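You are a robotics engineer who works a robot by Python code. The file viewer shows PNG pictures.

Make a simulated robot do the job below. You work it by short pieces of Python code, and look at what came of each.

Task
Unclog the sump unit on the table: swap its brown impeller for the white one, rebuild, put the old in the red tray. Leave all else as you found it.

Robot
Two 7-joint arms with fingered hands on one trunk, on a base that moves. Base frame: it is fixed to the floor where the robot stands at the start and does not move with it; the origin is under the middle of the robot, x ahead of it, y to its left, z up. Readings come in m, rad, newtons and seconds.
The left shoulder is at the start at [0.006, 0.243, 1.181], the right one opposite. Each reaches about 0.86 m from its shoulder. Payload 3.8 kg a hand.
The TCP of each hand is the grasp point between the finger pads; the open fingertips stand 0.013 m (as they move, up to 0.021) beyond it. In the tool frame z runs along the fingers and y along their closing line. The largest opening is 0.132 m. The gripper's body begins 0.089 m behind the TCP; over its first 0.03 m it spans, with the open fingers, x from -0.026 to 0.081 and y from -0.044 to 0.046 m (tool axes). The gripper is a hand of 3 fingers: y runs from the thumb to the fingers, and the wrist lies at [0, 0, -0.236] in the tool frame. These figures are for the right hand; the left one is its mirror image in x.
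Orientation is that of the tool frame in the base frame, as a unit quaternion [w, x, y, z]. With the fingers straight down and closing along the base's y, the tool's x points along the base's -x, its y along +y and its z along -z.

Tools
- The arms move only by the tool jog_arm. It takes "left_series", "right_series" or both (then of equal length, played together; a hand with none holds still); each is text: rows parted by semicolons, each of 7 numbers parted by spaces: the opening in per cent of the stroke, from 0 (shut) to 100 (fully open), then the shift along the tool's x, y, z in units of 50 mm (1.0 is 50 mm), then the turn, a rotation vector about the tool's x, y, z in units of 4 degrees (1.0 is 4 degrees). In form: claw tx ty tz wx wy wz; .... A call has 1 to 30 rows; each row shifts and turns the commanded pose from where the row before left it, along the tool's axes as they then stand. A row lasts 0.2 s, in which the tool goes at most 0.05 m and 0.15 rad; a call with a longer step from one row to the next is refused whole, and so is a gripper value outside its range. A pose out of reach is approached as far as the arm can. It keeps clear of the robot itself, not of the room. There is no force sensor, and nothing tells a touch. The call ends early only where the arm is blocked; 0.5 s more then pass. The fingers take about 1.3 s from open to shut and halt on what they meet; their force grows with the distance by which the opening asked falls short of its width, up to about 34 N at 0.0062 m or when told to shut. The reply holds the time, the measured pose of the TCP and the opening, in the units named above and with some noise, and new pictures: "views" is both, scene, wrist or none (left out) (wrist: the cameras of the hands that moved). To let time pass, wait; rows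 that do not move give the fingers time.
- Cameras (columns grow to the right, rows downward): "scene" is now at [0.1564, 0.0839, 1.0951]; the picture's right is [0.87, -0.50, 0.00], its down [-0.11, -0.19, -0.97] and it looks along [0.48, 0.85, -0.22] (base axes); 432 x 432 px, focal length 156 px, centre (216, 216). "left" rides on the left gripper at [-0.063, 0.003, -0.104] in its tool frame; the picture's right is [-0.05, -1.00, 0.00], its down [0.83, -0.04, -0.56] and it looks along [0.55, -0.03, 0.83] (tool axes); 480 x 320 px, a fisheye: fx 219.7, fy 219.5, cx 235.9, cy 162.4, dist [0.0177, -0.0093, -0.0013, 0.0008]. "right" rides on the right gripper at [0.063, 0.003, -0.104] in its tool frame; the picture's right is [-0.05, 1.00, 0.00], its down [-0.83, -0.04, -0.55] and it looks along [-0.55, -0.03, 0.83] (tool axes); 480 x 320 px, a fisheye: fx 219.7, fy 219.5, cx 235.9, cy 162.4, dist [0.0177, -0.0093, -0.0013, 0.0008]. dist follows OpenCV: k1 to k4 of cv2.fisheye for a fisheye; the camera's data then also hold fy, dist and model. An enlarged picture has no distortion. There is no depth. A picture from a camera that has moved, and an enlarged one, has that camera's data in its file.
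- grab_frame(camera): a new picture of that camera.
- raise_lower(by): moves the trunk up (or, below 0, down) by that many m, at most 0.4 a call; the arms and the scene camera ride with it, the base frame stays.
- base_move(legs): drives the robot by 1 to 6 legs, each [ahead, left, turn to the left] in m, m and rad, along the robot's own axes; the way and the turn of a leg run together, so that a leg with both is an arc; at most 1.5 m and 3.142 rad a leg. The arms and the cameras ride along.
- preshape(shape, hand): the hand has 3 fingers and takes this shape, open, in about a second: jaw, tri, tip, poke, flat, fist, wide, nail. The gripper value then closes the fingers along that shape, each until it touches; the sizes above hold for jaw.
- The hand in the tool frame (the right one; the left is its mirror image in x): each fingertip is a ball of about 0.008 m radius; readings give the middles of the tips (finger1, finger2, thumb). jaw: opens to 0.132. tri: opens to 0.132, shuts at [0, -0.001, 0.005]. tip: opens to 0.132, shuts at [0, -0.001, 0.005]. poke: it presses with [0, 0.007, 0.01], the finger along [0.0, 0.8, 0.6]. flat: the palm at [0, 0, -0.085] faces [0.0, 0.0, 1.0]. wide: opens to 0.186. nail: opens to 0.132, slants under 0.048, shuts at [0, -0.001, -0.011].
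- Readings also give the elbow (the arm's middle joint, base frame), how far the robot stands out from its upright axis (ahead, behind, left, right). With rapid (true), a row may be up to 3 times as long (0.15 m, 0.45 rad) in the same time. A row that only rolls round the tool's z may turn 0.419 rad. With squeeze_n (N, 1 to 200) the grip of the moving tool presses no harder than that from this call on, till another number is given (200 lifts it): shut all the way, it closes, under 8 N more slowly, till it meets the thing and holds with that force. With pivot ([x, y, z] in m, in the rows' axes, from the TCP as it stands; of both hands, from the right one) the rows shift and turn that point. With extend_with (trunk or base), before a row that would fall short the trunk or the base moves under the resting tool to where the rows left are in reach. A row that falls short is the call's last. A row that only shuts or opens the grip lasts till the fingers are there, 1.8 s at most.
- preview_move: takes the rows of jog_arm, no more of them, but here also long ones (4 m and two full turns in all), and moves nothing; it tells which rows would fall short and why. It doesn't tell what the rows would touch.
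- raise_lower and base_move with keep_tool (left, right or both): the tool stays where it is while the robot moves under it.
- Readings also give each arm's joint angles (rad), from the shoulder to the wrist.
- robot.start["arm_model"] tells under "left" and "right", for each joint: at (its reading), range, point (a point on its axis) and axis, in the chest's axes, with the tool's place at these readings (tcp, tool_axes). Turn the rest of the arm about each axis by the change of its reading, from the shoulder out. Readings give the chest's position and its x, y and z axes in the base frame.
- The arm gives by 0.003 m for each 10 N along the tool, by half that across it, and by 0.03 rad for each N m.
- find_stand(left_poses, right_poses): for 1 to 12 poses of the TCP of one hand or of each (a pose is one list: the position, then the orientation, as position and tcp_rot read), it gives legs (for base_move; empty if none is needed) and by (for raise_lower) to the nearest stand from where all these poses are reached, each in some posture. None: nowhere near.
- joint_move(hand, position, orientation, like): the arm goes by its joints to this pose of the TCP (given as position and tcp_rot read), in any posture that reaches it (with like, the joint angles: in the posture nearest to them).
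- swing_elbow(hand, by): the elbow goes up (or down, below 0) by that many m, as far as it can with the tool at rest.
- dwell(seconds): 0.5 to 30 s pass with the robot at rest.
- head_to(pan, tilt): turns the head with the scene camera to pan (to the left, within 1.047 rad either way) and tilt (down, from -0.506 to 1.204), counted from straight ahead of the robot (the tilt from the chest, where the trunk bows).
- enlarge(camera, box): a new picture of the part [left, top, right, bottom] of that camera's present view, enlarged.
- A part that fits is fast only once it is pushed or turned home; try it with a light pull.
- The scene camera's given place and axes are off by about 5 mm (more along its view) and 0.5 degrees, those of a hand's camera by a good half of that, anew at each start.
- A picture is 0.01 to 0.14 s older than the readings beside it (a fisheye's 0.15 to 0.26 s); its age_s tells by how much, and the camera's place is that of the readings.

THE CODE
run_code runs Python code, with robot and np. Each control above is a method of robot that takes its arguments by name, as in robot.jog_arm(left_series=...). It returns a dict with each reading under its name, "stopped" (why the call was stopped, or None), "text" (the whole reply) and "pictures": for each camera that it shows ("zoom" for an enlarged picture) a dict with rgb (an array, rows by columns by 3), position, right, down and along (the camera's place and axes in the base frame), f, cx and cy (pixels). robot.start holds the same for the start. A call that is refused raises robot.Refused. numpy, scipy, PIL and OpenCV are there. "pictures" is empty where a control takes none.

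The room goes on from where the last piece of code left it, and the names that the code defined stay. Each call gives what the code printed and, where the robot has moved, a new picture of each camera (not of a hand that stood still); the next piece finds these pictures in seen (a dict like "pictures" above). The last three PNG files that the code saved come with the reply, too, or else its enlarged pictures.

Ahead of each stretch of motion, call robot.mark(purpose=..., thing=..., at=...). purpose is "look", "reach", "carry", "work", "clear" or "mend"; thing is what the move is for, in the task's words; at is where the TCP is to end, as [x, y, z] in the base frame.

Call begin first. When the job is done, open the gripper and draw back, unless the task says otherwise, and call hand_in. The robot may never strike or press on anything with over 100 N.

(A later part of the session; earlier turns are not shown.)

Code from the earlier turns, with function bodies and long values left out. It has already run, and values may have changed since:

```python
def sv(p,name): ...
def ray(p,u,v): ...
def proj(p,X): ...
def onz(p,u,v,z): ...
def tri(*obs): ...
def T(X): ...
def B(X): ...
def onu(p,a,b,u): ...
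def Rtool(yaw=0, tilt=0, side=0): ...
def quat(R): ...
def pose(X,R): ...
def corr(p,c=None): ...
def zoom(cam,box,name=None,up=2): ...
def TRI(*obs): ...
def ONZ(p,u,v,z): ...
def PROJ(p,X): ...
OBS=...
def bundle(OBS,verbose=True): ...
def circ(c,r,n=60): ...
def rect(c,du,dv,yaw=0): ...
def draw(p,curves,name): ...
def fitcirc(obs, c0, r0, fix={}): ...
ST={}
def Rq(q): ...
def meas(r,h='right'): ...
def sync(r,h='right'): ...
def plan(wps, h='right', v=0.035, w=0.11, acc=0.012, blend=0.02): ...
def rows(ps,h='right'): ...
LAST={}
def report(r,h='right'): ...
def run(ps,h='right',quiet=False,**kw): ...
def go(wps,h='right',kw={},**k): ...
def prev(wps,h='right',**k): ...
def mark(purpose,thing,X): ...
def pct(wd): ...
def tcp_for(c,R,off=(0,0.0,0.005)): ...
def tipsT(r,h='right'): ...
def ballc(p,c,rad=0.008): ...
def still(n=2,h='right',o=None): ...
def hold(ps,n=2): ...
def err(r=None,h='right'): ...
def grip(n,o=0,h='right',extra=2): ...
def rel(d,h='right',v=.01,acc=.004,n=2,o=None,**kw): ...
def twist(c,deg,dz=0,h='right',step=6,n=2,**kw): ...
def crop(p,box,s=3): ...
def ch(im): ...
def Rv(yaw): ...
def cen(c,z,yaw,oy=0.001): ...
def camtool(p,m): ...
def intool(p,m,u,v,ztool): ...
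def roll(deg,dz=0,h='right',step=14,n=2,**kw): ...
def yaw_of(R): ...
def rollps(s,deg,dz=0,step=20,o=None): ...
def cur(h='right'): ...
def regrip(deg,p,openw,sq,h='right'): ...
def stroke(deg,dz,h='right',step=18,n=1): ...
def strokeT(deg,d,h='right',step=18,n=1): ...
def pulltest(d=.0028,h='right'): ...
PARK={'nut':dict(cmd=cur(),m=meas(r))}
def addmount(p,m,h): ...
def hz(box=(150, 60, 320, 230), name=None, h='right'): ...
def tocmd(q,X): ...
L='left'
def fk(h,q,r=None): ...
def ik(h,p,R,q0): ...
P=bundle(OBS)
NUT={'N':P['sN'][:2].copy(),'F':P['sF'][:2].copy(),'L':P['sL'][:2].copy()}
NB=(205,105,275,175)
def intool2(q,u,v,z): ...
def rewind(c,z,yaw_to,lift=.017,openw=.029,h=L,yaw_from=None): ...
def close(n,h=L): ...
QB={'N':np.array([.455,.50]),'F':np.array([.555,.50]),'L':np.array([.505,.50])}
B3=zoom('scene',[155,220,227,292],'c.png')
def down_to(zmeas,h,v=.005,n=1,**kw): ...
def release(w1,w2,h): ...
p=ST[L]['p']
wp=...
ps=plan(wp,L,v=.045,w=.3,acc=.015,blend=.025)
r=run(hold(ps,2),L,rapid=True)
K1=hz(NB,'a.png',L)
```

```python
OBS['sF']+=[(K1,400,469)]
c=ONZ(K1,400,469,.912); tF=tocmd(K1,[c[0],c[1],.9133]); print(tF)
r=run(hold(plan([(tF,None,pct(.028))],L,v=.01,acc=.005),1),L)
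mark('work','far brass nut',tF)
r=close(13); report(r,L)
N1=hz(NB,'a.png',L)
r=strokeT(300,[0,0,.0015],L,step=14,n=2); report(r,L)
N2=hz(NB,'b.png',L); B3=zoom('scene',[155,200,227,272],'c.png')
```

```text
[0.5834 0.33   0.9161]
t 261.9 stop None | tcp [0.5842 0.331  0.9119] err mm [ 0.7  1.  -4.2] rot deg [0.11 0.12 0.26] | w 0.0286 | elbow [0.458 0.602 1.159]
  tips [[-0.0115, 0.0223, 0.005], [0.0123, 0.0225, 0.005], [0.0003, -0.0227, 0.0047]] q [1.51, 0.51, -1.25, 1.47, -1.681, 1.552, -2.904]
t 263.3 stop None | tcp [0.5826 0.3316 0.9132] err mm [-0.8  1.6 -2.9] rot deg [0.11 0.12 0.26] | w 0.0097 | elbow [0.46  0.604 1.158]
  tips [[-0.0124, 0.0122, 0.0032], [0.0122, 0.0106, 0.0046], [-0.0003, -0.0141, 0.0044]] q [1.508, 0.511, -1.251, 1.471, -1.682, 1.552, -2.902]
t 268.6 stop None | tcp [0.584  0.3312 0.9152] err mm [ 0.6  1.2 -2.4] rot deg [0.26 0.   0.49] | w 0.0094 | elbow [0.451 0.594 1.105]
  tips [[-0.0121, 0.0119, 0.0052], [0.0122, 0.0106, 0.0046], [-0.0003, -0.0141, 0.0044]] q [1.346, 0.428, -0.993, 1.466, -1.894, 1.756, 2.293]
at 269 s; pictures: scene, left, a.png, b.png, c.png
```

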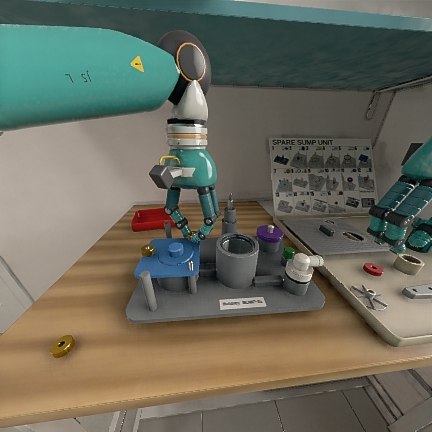

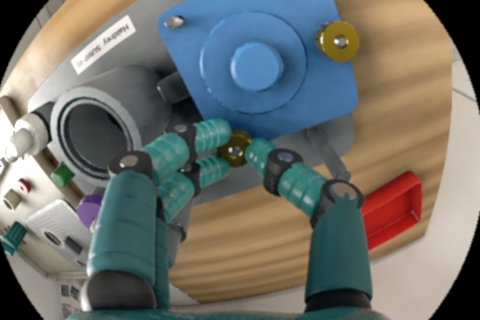

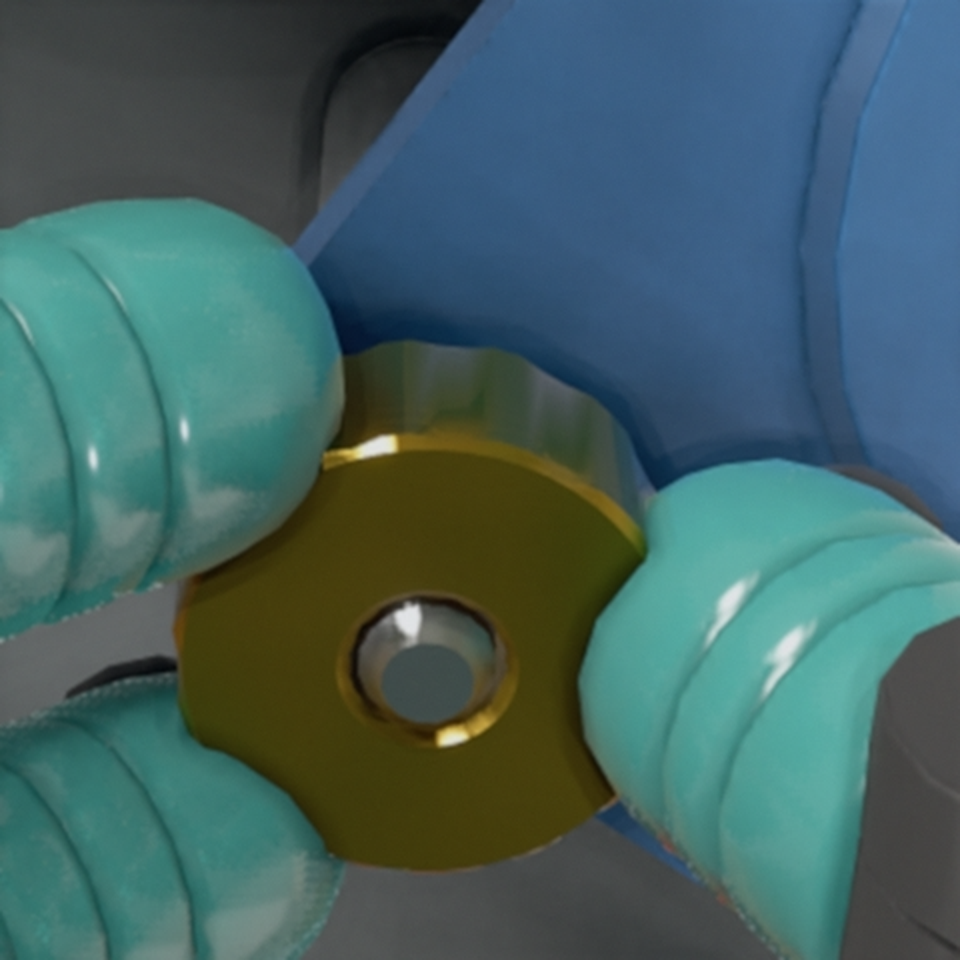

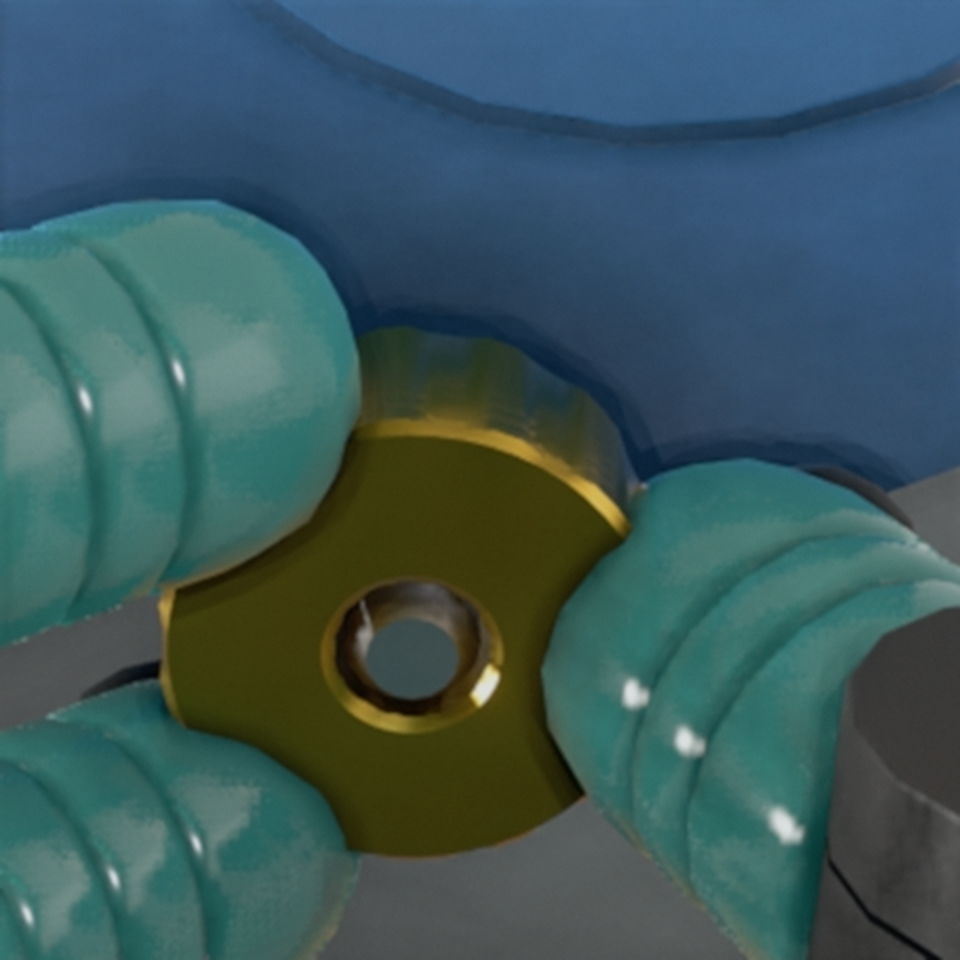

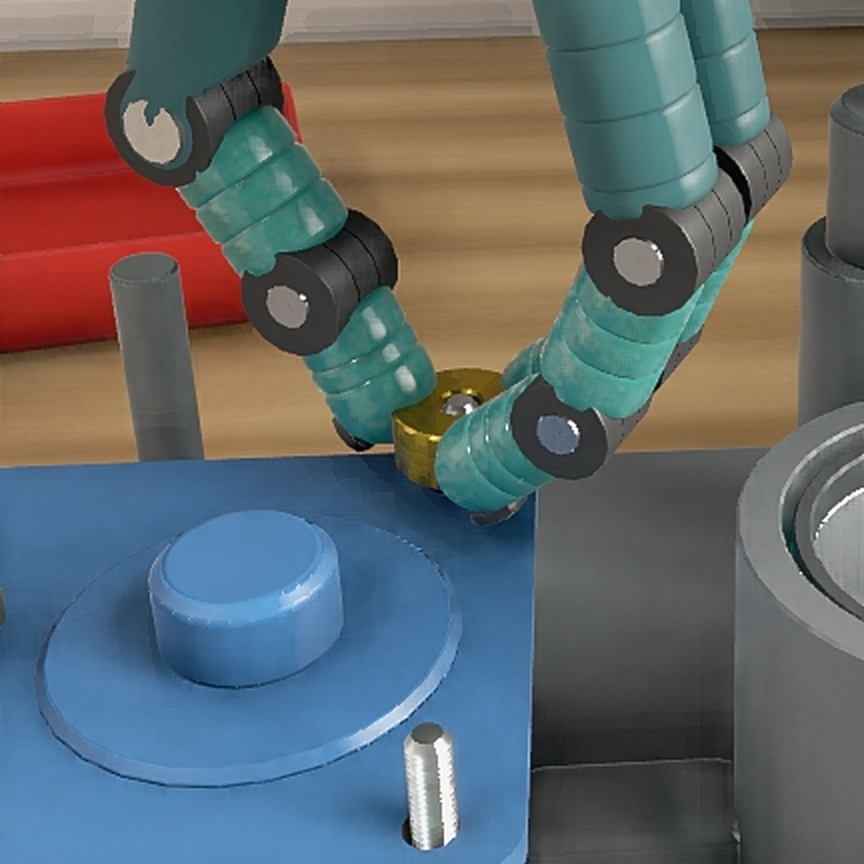

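```python
cF=np.array([.5829,.3301]); zz=.9165
for i in range(3):
    r=rewind(cF,zz,-146,openw=.028); r=close(10); report(r,L)
    r=strokeT(305,[0,0,.0012],L,step=18,n=1); zz+=.0008
    if i<2: N4=hz(NB,'ab'[i]+'.png',L)
N3=hz(NB,'a.png',L)
dz=pulltest(.003,L); report(LAST['r'],L)
N4=hz(NB,'b.png',L); B3=zoom('scene',[155,200,227,272],'c.png')
```

```text
t 275.9 stop None | tcp [0.5824 0.3312 0.9144] err mm [-0.5  1.1 -2.1] rot deg [ 0.01 -0.11  0.62] | w 0.0138 | elbow [0.463 0.603 1.161]
  tips [[-0.0121, 0.0128, 0.0047], [0.0124, 0.0132, 0.0049], [0.0, -0.0181, 0.0037]] q [1.52, 0.52, -1.265, 1.484, -1.672, 1.534, -2.852]
t 287.3 stop None | tcp [0.5825 0.3322 0.9159] err mm [-0.4  2.1 -1.4] rot deg [-0.12  0.1   0.78] | w 0.012 | elbow [0.463 0.607 1.166]
  tips [[-0.0113, 0.0128, 0.0053], [0.0124, 0.0144, 0.0047], [-0.0004, -0.0159, 0.0036]] q [1.524, 0.524, -1.269, 1.484, -1.663, 1.532, -2.852]
t 298.7 stop None | tcp [0.5831 0.3301 0.9166] err mm [ 0.2 -0.  -1.5] rot deg [-0.33 -0.14  0.78] | w 0.0147 | elbow [0.462 0.608 1.167]
  tips [[-0.0121, 0.0124, 0.0049], [0.0115, 0.014, 0.005], [-0.0005, -0.0169, 0.0037]] q [1.527, 0.524, -1.269, 1.484, -1.662, 1.531, -2.854]
pull 0.003 followed 0.0019 w 0.0148
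t 303.5 stop None | tcp [0.5823 0.3312 0.9208] err mm [-0.6  1.1 -1.5] rot deg [0.15 0.06 0.48] | w 0.0148 | elbow [0.453 0.598 1.113]
  tips [[-0.0121, 0.0124, 0.0049], [0.0115, 0.014, 0.005], [-0.0003, -0.0161, 0.0034]] q [1.36, 0.435, -0.993, 1.475, -1.876, 1.761, 2.424]
at 304 s; pictures: scene, left, a.png, b.png, c.png
```

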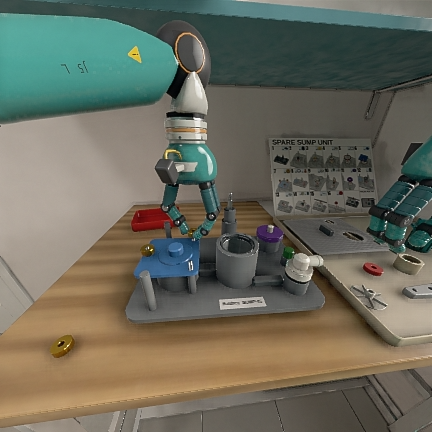

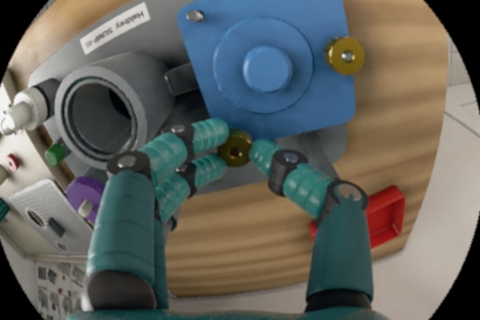

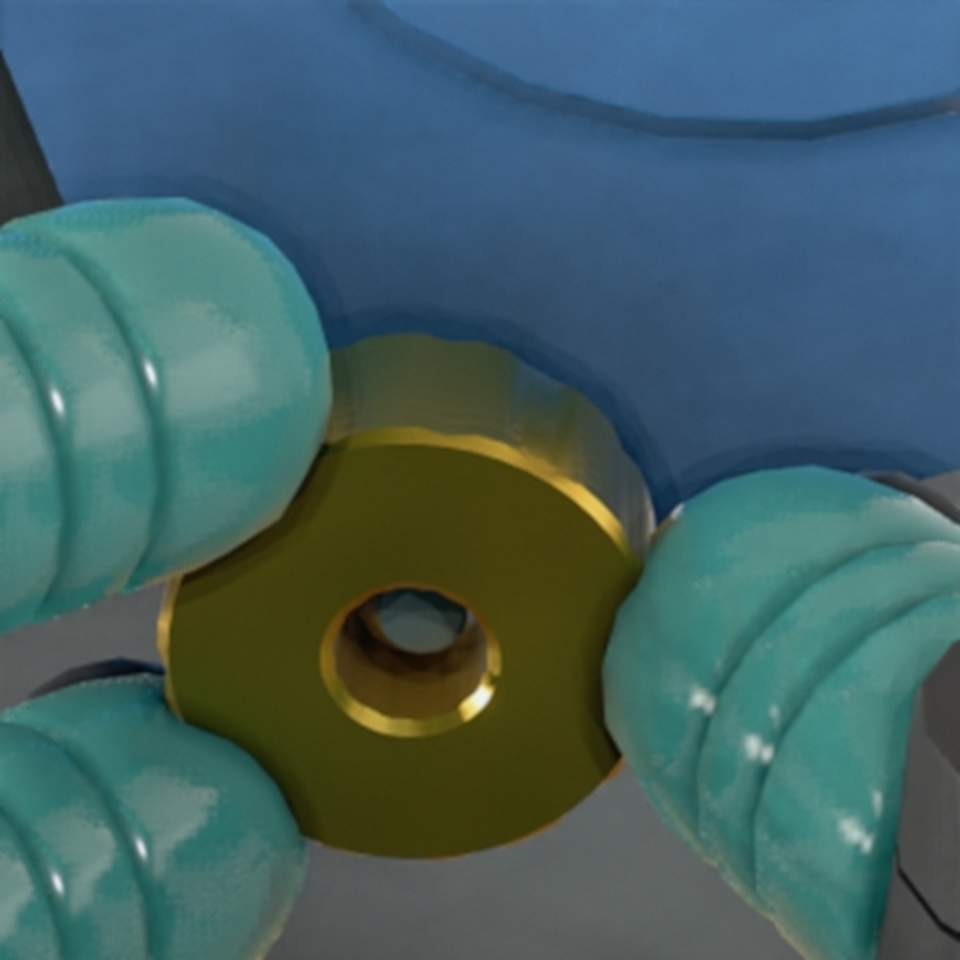

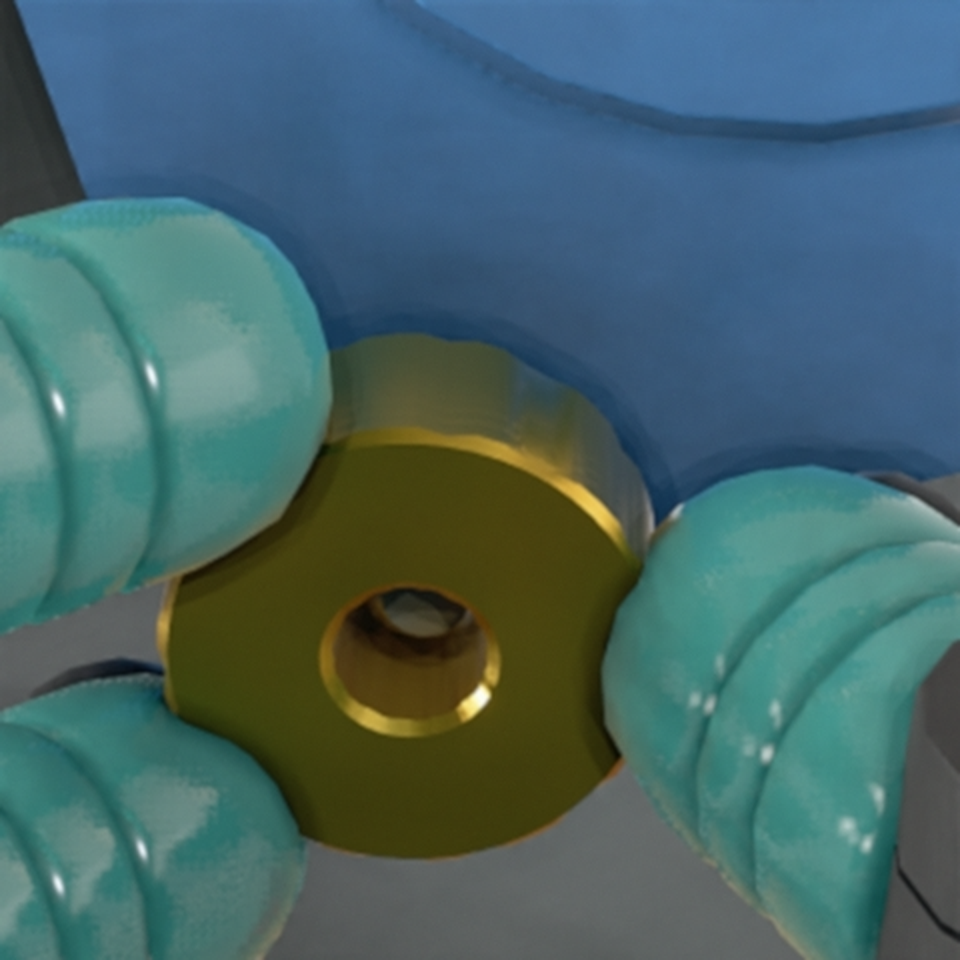

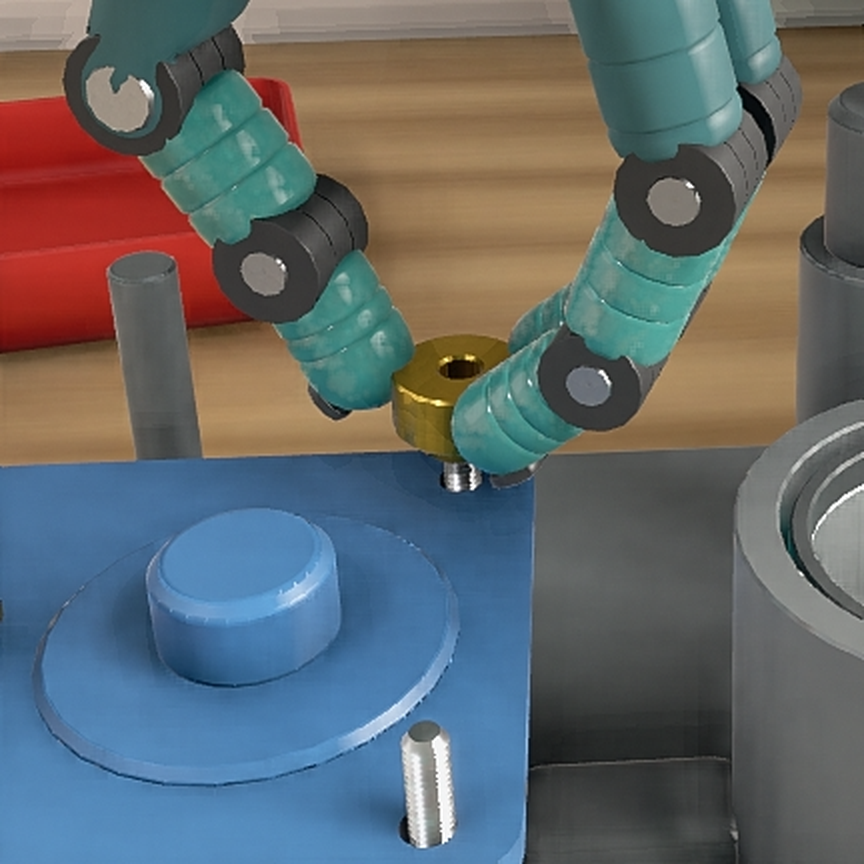

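```python
mark('carry','far brass nut',[*QB['F'],.835])
p=ST[L]['p']
r=rel([0,0,.012],L,v=.006,acc=.004,n=0,quiet=True)
wp=[([p[0],p[1],.952],None,None),([*QB['F'],.945],Rv(150),None),([*QB['F'],.85],None,None)]
r=run(hold(plan(wp,L,v=.035,blend=.03),1),L)
r=down_to(.8353,L)
PARK['F']=dict(cmd=cur(L),m=meas(r,L))
mark('clear','far brass nut',[*QB['F'],.88])
r=release(.022,.030,L)
PARK['F']['pic']=hz(NB,'b.png',L)
mark('reach','left brass nut',[*NUT['L'],.914])
p=ST[L]['p']
wp=[([p[0],p[1],.88],None,None),([.553,.49,.955],Rv(70),None),([.548,.43,.96],Rv(-40),None),([*NUT['L'],.955],Rv(-120),None),([*NUT['L'],.936],Rv(-128),None)]
ps=plan(wp,L,v=.04,w=.3,acc=.015,blend=.02); print(len(ps),robot.preview_move(left_series=rows(ps,L))['text'])
r=run(hold(ps,2),L,rapid=True)
K1=hz(NB,'a.png',L); print(PROJ(K1,P['sL']))
```

```text
t 307.1 stop None | tcp [0.5542 0.5013 0.8494] err mm [-0.8  1.3 -0.6] rot deg [-0.05  0.15  0.54] | w 0.0148 | elbow [0.388 0.749 1.1  ]
  tips [[-0.0121, 0.0124, 0.0049], [0.0115, 0.014, 0.005], [-0.0003, -0.0161, 0.0034]] q [1.119, 0.899, -1.066, 1.803, -1.85, 1.55, 2.135]
down to 0.8353 got [0.553  0.4996 0.8365] extra mm 1.2
20 every row is in reach
left fingertips at the last pose, as now bent (base frame): [[0.35, 0.578, 0.931], [0.355, 0.601, 0.931], [0.308, 0.6, 0.932]]
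t 314.1 stop None | tcp [0.5466 0.4059 0.9364] err mm [ 0.2 -0.1  0.4] rot deg [ 0.03 -0.11  0.3 ] | w 0.0309 | elbow [0.441 0.685 1.163]
  tips [[-0.0122, 0.0229, 0.0056], [0.0122, 0.0228, 0.0045], [0.0001, -0.0237, 0.0044]] q [1.426, 0.763, -1.166, 1.799, -1.667, 1.609, -2.494]
[[436.3925 441.4382]]
at 314 s; pictures: scene, left, b.png, a.png
```

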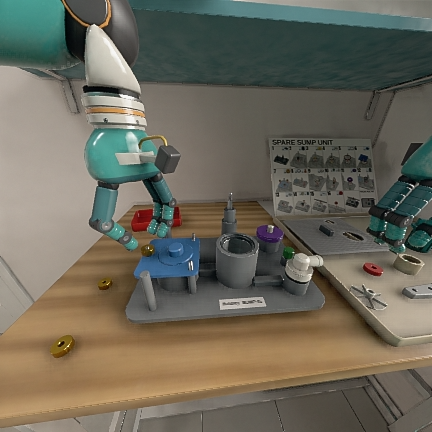

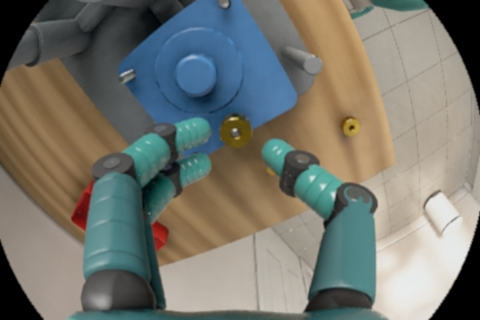

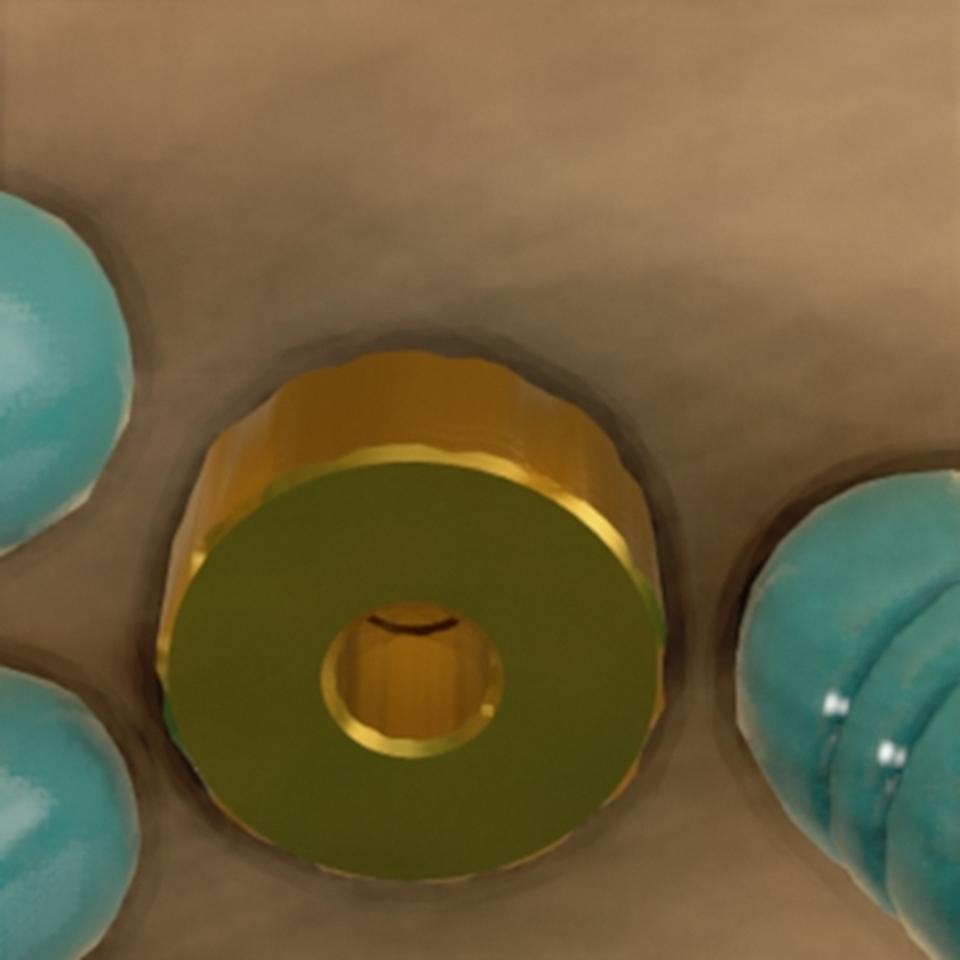

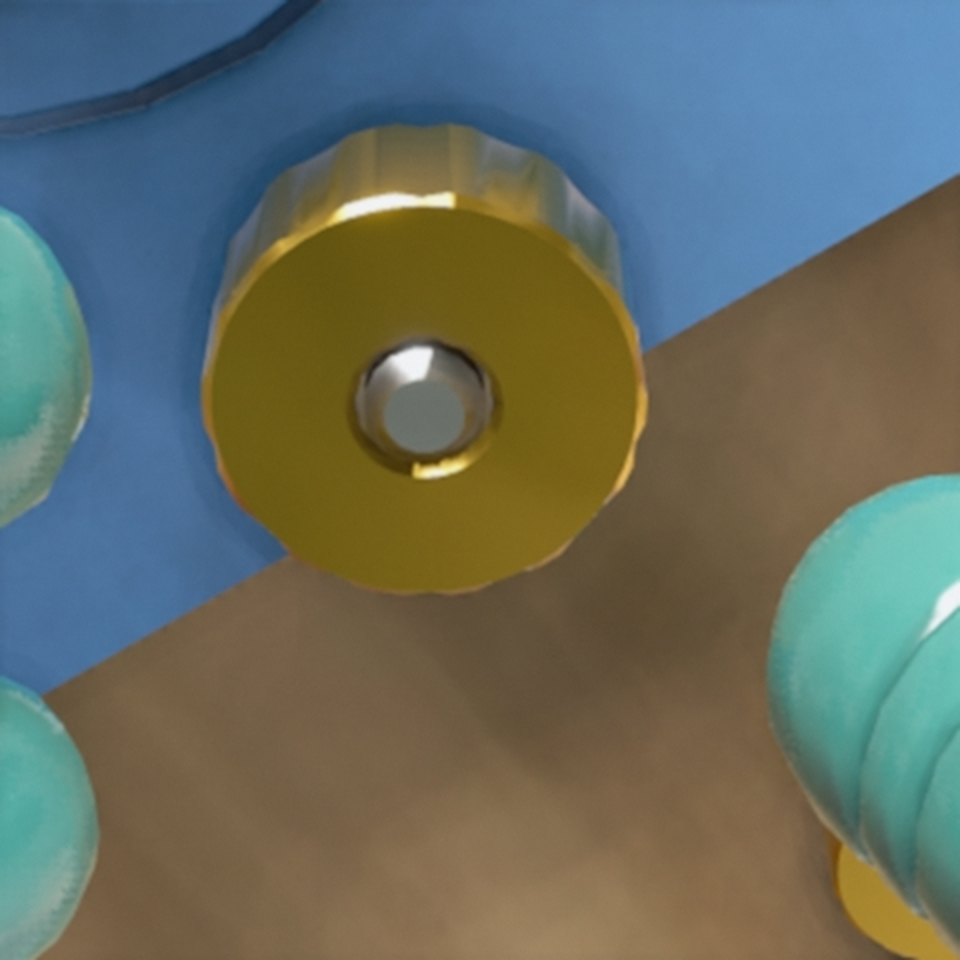

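```python
c=ONZ(K1,425,417,.912); c[:2]=(2*c[:2]+NUT['L'])/3; tL=tocmd(K1,[c[0],c[1],.9135]); print(tL)
r=run(hold(plan([(tL,None,pct(.028))],L,v=.01,acc=.005),1),L)
mark('work','left brass nut',tL)
r=close(13); report(r,L)
N1=hz(NB,'a.png',L)
r=strokeT(250,[0,0,.0008],L,step=14,n=2); report(r,L)
N2=hz(NB,'b.png',L); B3=zoom('scene',[115,205,195,285],'c.png')
```

```text
[0.5461 0.4051 0.9131]
t 315.6 stop None | tcp [0.5464 0.4051 0.913 ] err mm [ 0.4 -0.  -0.1] rot deg [ 0.03 -0.11  0.38] | w 0.027 | elbow [0.437 0.686 1.154]
  tips [[-0.0119, 0.0216, 0.0051], [0.0126, 0.0221, 0.0057], [0.0001, -0.0237, 0.0044]] q [1.395, 0.749, -1.19, 1.792, -1.707, 1.578, -2.494]
t 317.3 stop None | tcp [0.5464 0.4056 0.9126] err mm [ 0.4  0.4 -0.5] rot deg [ 0.03 -0.11  0.38] | w 0.0128 | elbow [0.437 0.686 1.152]
  tips [[-0.0122, 0.0122, 0.0052], [0.0125, 0.0122, 0.0049], [0.0006, -0.0169, 0.0044]] q [1.395, 0.75, -1.19, 1.792, -1.707, 1.576, -2.496]
t 321.8 stop None | tcp [0.5471 0.4054 0.913 ] err mm [ 1.   0.2 -0.9] rot deg [ 0.25 -0.06  0.57] | w 0.011 | elbow [0.431 0.677 1.104]
  tips [[-0.0115, 0.0099, 0.0039], [0.0121, 0.0094, 0.0053], [0.0001, -0.0157, 0.0047]] q [1.246, 0.67, -0.986, 1.78, -1.829, 1.751, 1.833]
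at 322 s; pictures: scene, left, a.png, b.png, c.png
```

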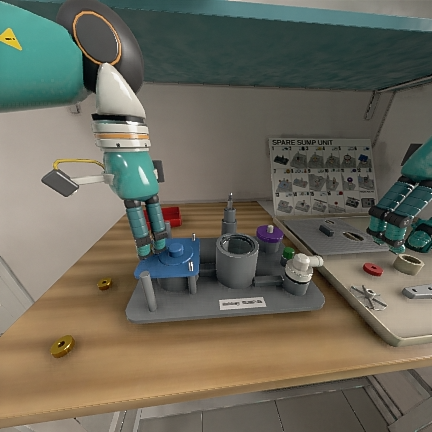

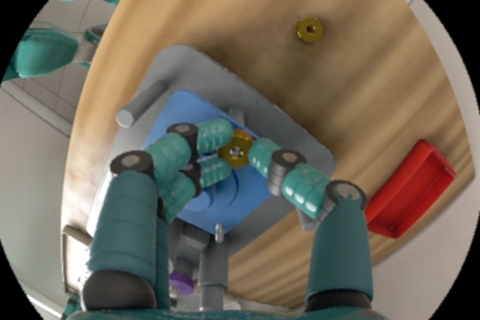

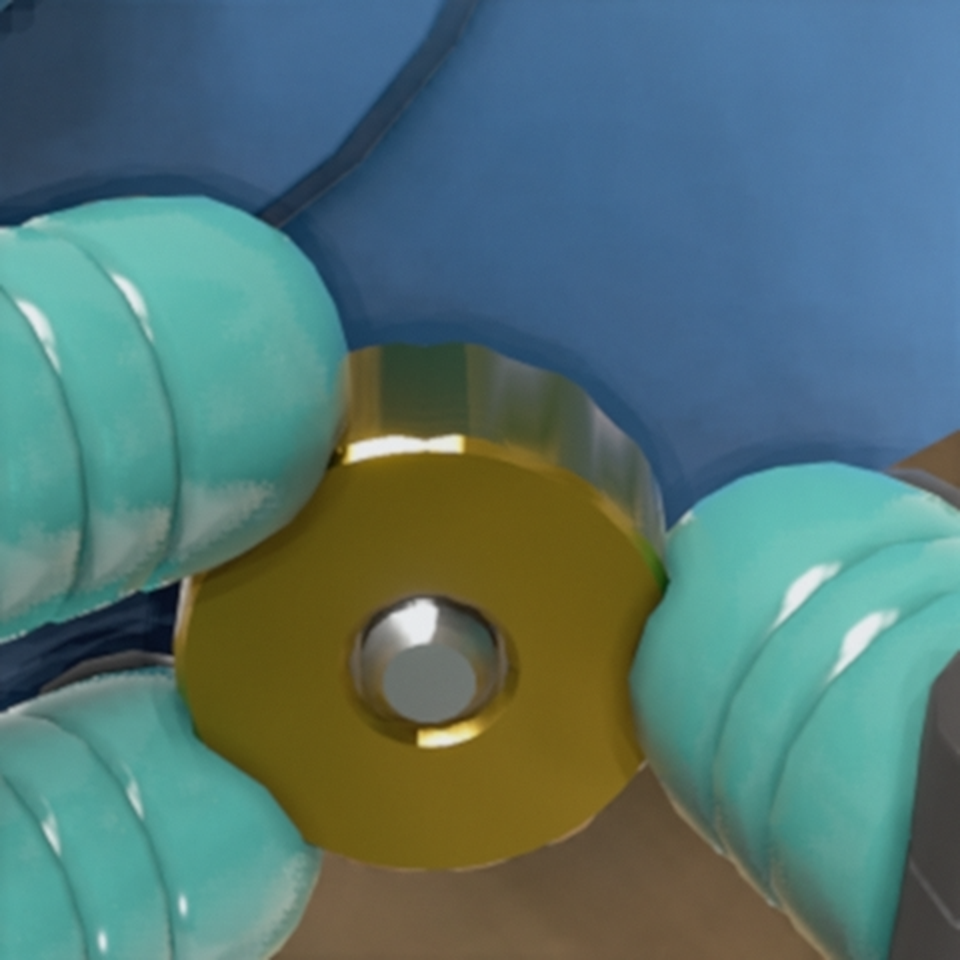

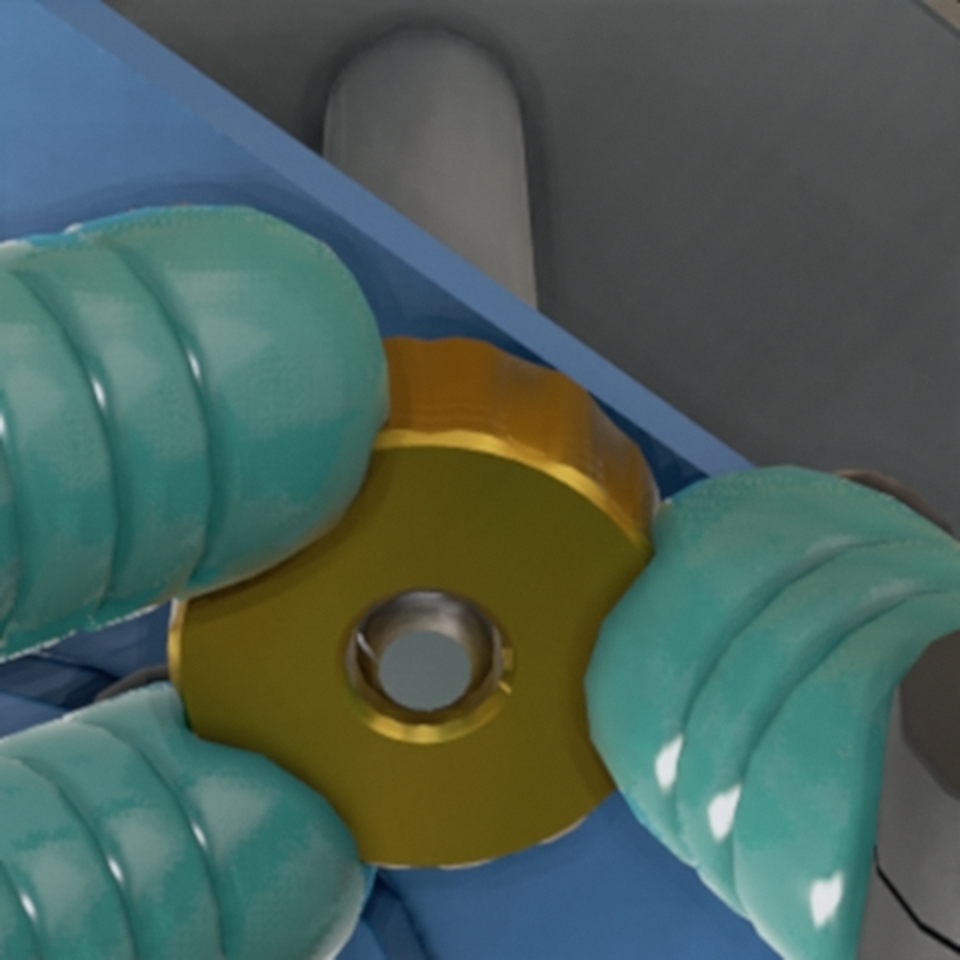

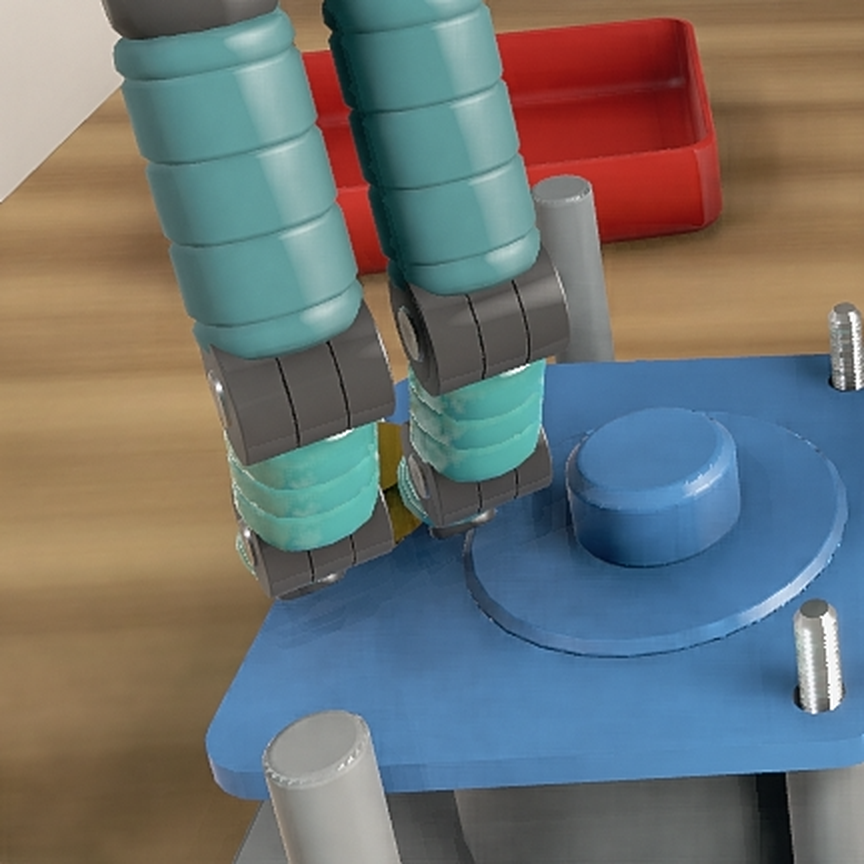

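```python
cL=np.array([.5460,.4052]); zz=.9136
for i in range(4):
    r=rewind(cL,zz,-126,openw=.028); r=close(10); report(r,L)
    r=strokeT(250,[0,0,.0011],L,step=18,n=1); zz+=.0007
N3=hz(NB,'a.png',L)
dz=pulltest(.003,L); report(LAST['r'],L)
N4=hz(NB,'b.png',L); B3=zoom('scene',[115,205,195,285],'c.png')
```

```text
t 328.7 stop None | tcp [0.546  0.4046 0.913 ] err mm [-0.  -0.6 -0.6] rot deg [-0.14  0.08  0.25] | w 0.0148 | elbow [0.441 0.686 1.16 ]
  tips [[-0.0118, 0.0123, 0.0052], [0.011, 0.0123, 0.005], [0.0002, -0.0182, 0.0027]] q [1.421, 0.763, -1.229, 1.792, -1.682, 1.539, -2.461]
t 339.3 stop None | tcp [0.5453 0.4049 0.9147] err mm [-0.7 -0.3  0.4] rot deg [0.08 0.14 0.25] | w 0.0146 | elbow [0.439 0.684 1.16 ]
  tips [[-0.0119, 0.0126, 0.0046], [0.0123, 0.0129, 0.0056], [0.0004, -0.0162, 0.0039]] q [1.421, 0.759, -1.229, 1.789, -1.682, 1.548, -2.459]
t 349.6 stop None | tcp [0.5458 0.4054 0.915 ] err mm [-0.2  0.2  0. ] rot deg [-0.19 -0.17  0.42] | w 0.0135 | elbow [0.438 0.685 1.16 ]
  tips [[-0.0117, 0.0133, 0.0049], [0.012, 0.0131, 0.0049], [0.0004, -0.0163, 0.0043]] q [1.422, 0.763, -1.225, 1.794, -1.682, 1.548, -2.456]
t 360.2 stop None | tcp [0.5452 0.4067 0.9154] err mm [-0.8  1.5 -0.3] rot deg [ 0.14 -0.08  0.25] | w 0.0145 | elbow [0.442 0.683 1.159]
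  tips [[-0.0122, 0.0129, 0.0054], [0.0119, 0.0127, 0.0056], [0.0001, -0.0175, 0.0037]] q [1.424, 0.759, -1.225, 1.791, -1.682, 1.552, -2.457]
pull 0.003 followed 0.003 w 0.0148
t 364.6 stop None | tcp [0.5465 0.4067 0.9202] err mm [0.5 1.5 0.4] rot deg [-0.09  0.07  0.23] | w 0.0148 | elbow [0.432 0.68  1.113]
  tips [[-0.0122, 0.0129, 0.0054], [0.0118, 0.012, 0.0051], [-0.0003, -0.017, 0.0037]] q [1.267, 0.684, -0.995, 1.785, -1.803, 1.744, 1.869]
at 365 s; pictures: scene, left, a.png, b.png, c.png
```

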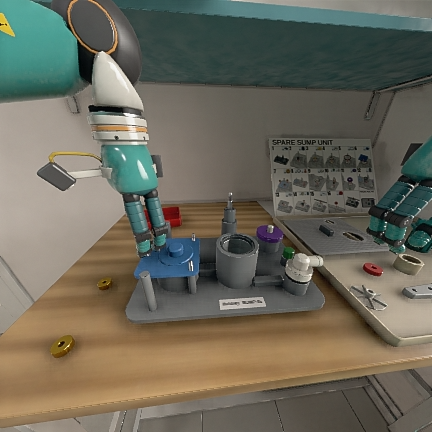

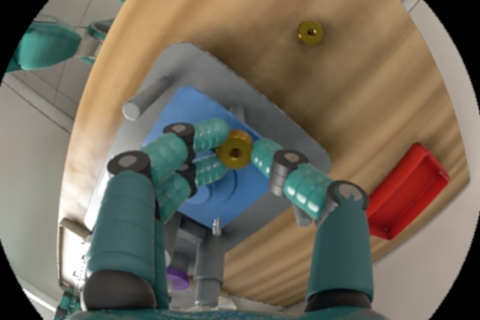

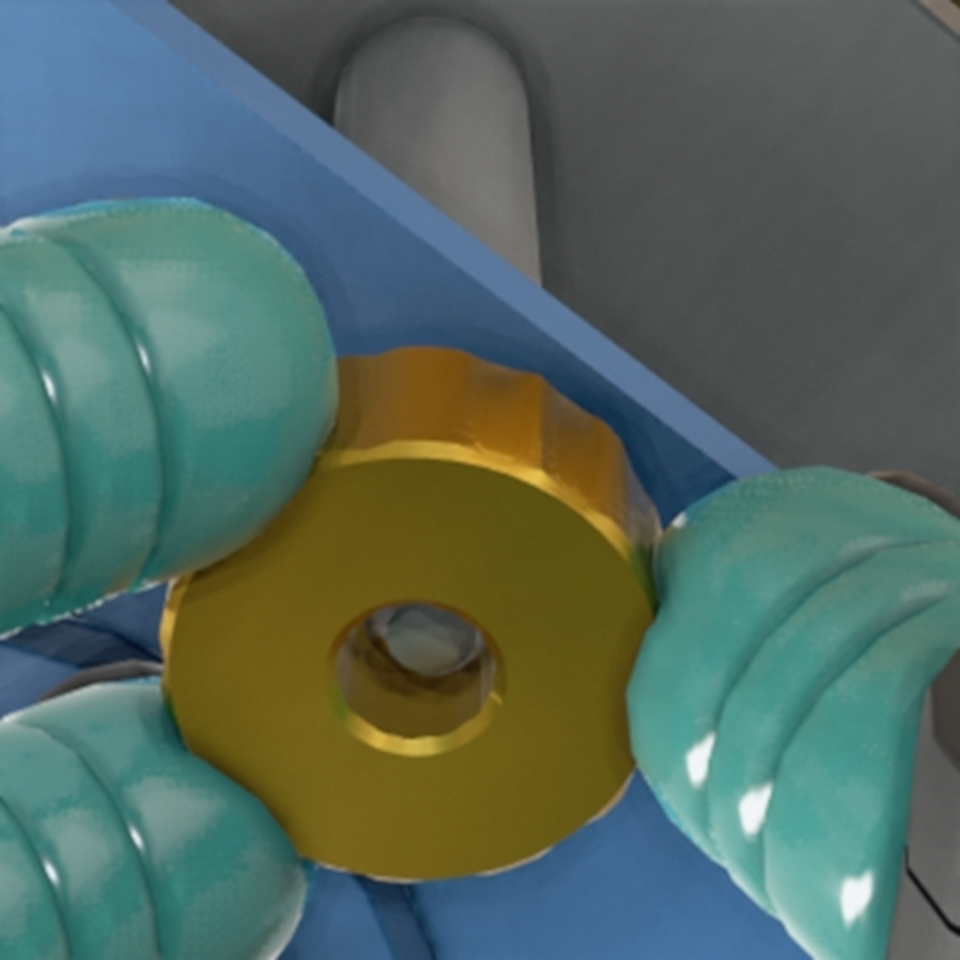

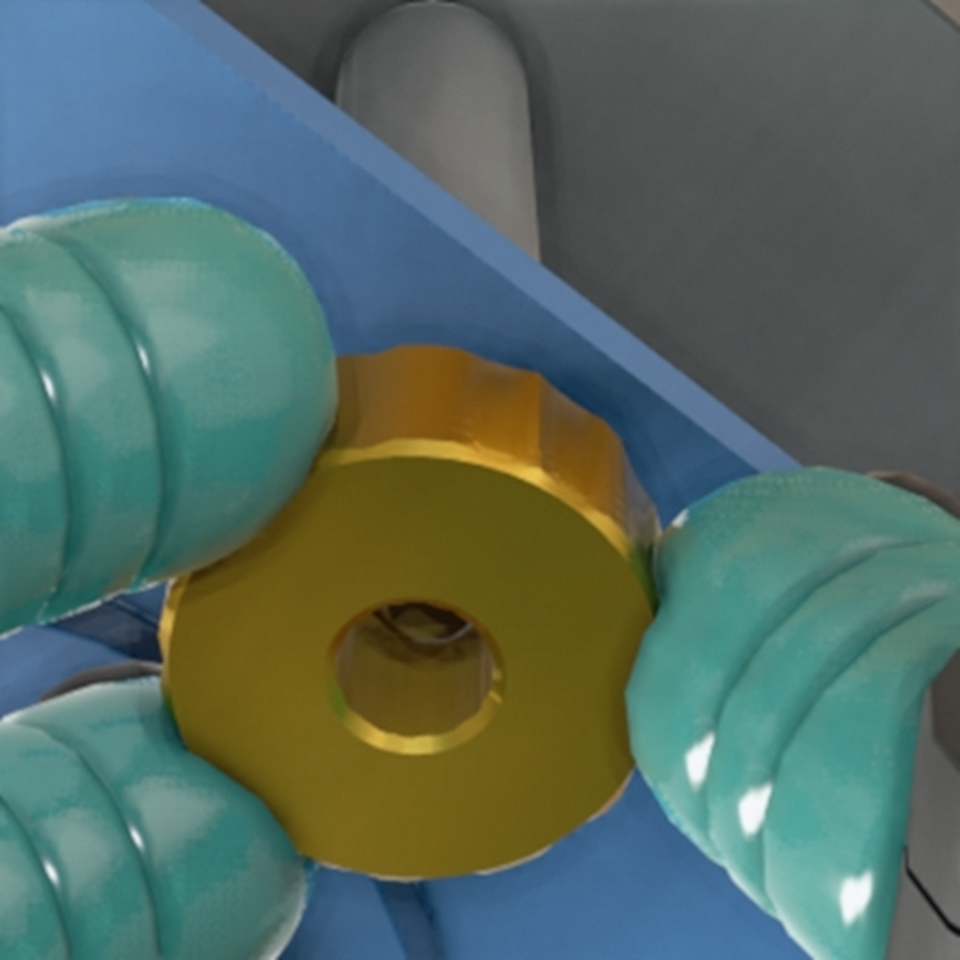

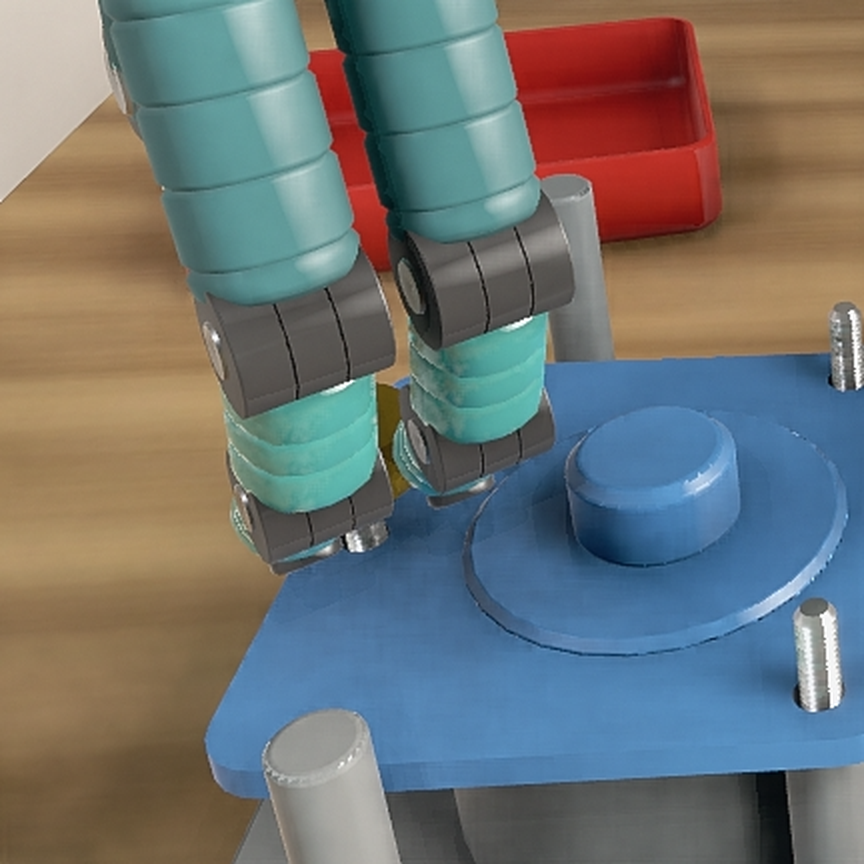

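```python
mark('carry','left brass nut',[*QB['L'],.835])
p=ST[L]['p']
r=rel([0,0,.012],L,v=.006,acc=.004,n=0,quiet=True)
wp=[([p[0],p[1],.945],None,None),([*QB['L'],.94],Rv(160),None),([*QB['L'],.85],Rv(165),None)]
r=run(hold(plan(wp,L,v=.03,blend=.025),1),L)
r=down_to(.8350,L)
PARK['L']=dict(cmd=cur(L),m=meas(r,L))
mark('clear','left brass nut',[*QB['L'],.88])
r=release(.022,.030,L)
PARK['L']['pic']=hz(NB,'b.png',L)
KN=np.array([.5449,.3598]); YC=160
mark('reach','blue cover',[*KN,.914])
p=ST[L]['p']
wp=[([p[0],p[1],.955],None,pct(.036)),([*KN,.96],Rv(YC),None),([*KN,.936],None,None)]
ps=plan(wp,L,v=.035,blend=.03); print(len(ps),robot.preview_move(left_series=rows(ps,L))['text'])
r=run(hold(ps,2),L)
K1=hz((130,20,340,230),'a.png',L); print(PROJ(K1,[*KN,.9117])); B3=zoom('scene',[130,210,210,290],'c.png')
```

```text
t 368.5 stop None | tcp [0.5035 0.4998 0.8496] err mm [-1.5 -0.2 -0.4] rot deg [0.15 0.07 0.46] | w 0.0148 | elbow [0.37  0.767 1.086]
  tips [[-0.0122, 0.0129, 0.0054], [0.0118, 0.012, 0.0051], [-0.0003, -0.017, 0.0037]] q [1.025, 0.937, -1.014, 2.002, -1.895, 1.604, 2.512]
down to 0.835 got [0.5033 0.4992 0.8359] extra mm 0.9
11 every row is in reach
left fingertips at the last pose, as now bent (base frame): [[0.338, 0.529, 0.932], [0.362, 0.531, 0.932], [0.347, 0.576, 0.933]]
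t 373.6 stop None | tcp [0.5441 0.3615 0.9369] err mm [-0.8  1.7  0.9] rot deg [-0.21  0.09  0.4 ] | w 0.0362 | elbow [0.447 0.642 1.138]
  tips [[-0.0125, 0.0256, 0.0052], [0.0128, 0.0252, 0.0045], [-0.0004, -0.0273, 0.0039]] q [1.395, 0.606, -1.08, 1.717, -1.737, 1.702, 2.571]
[[479.9495 581.5873]]
at 374 s; pictures: scene, left, b.png, a.png, c.png
```

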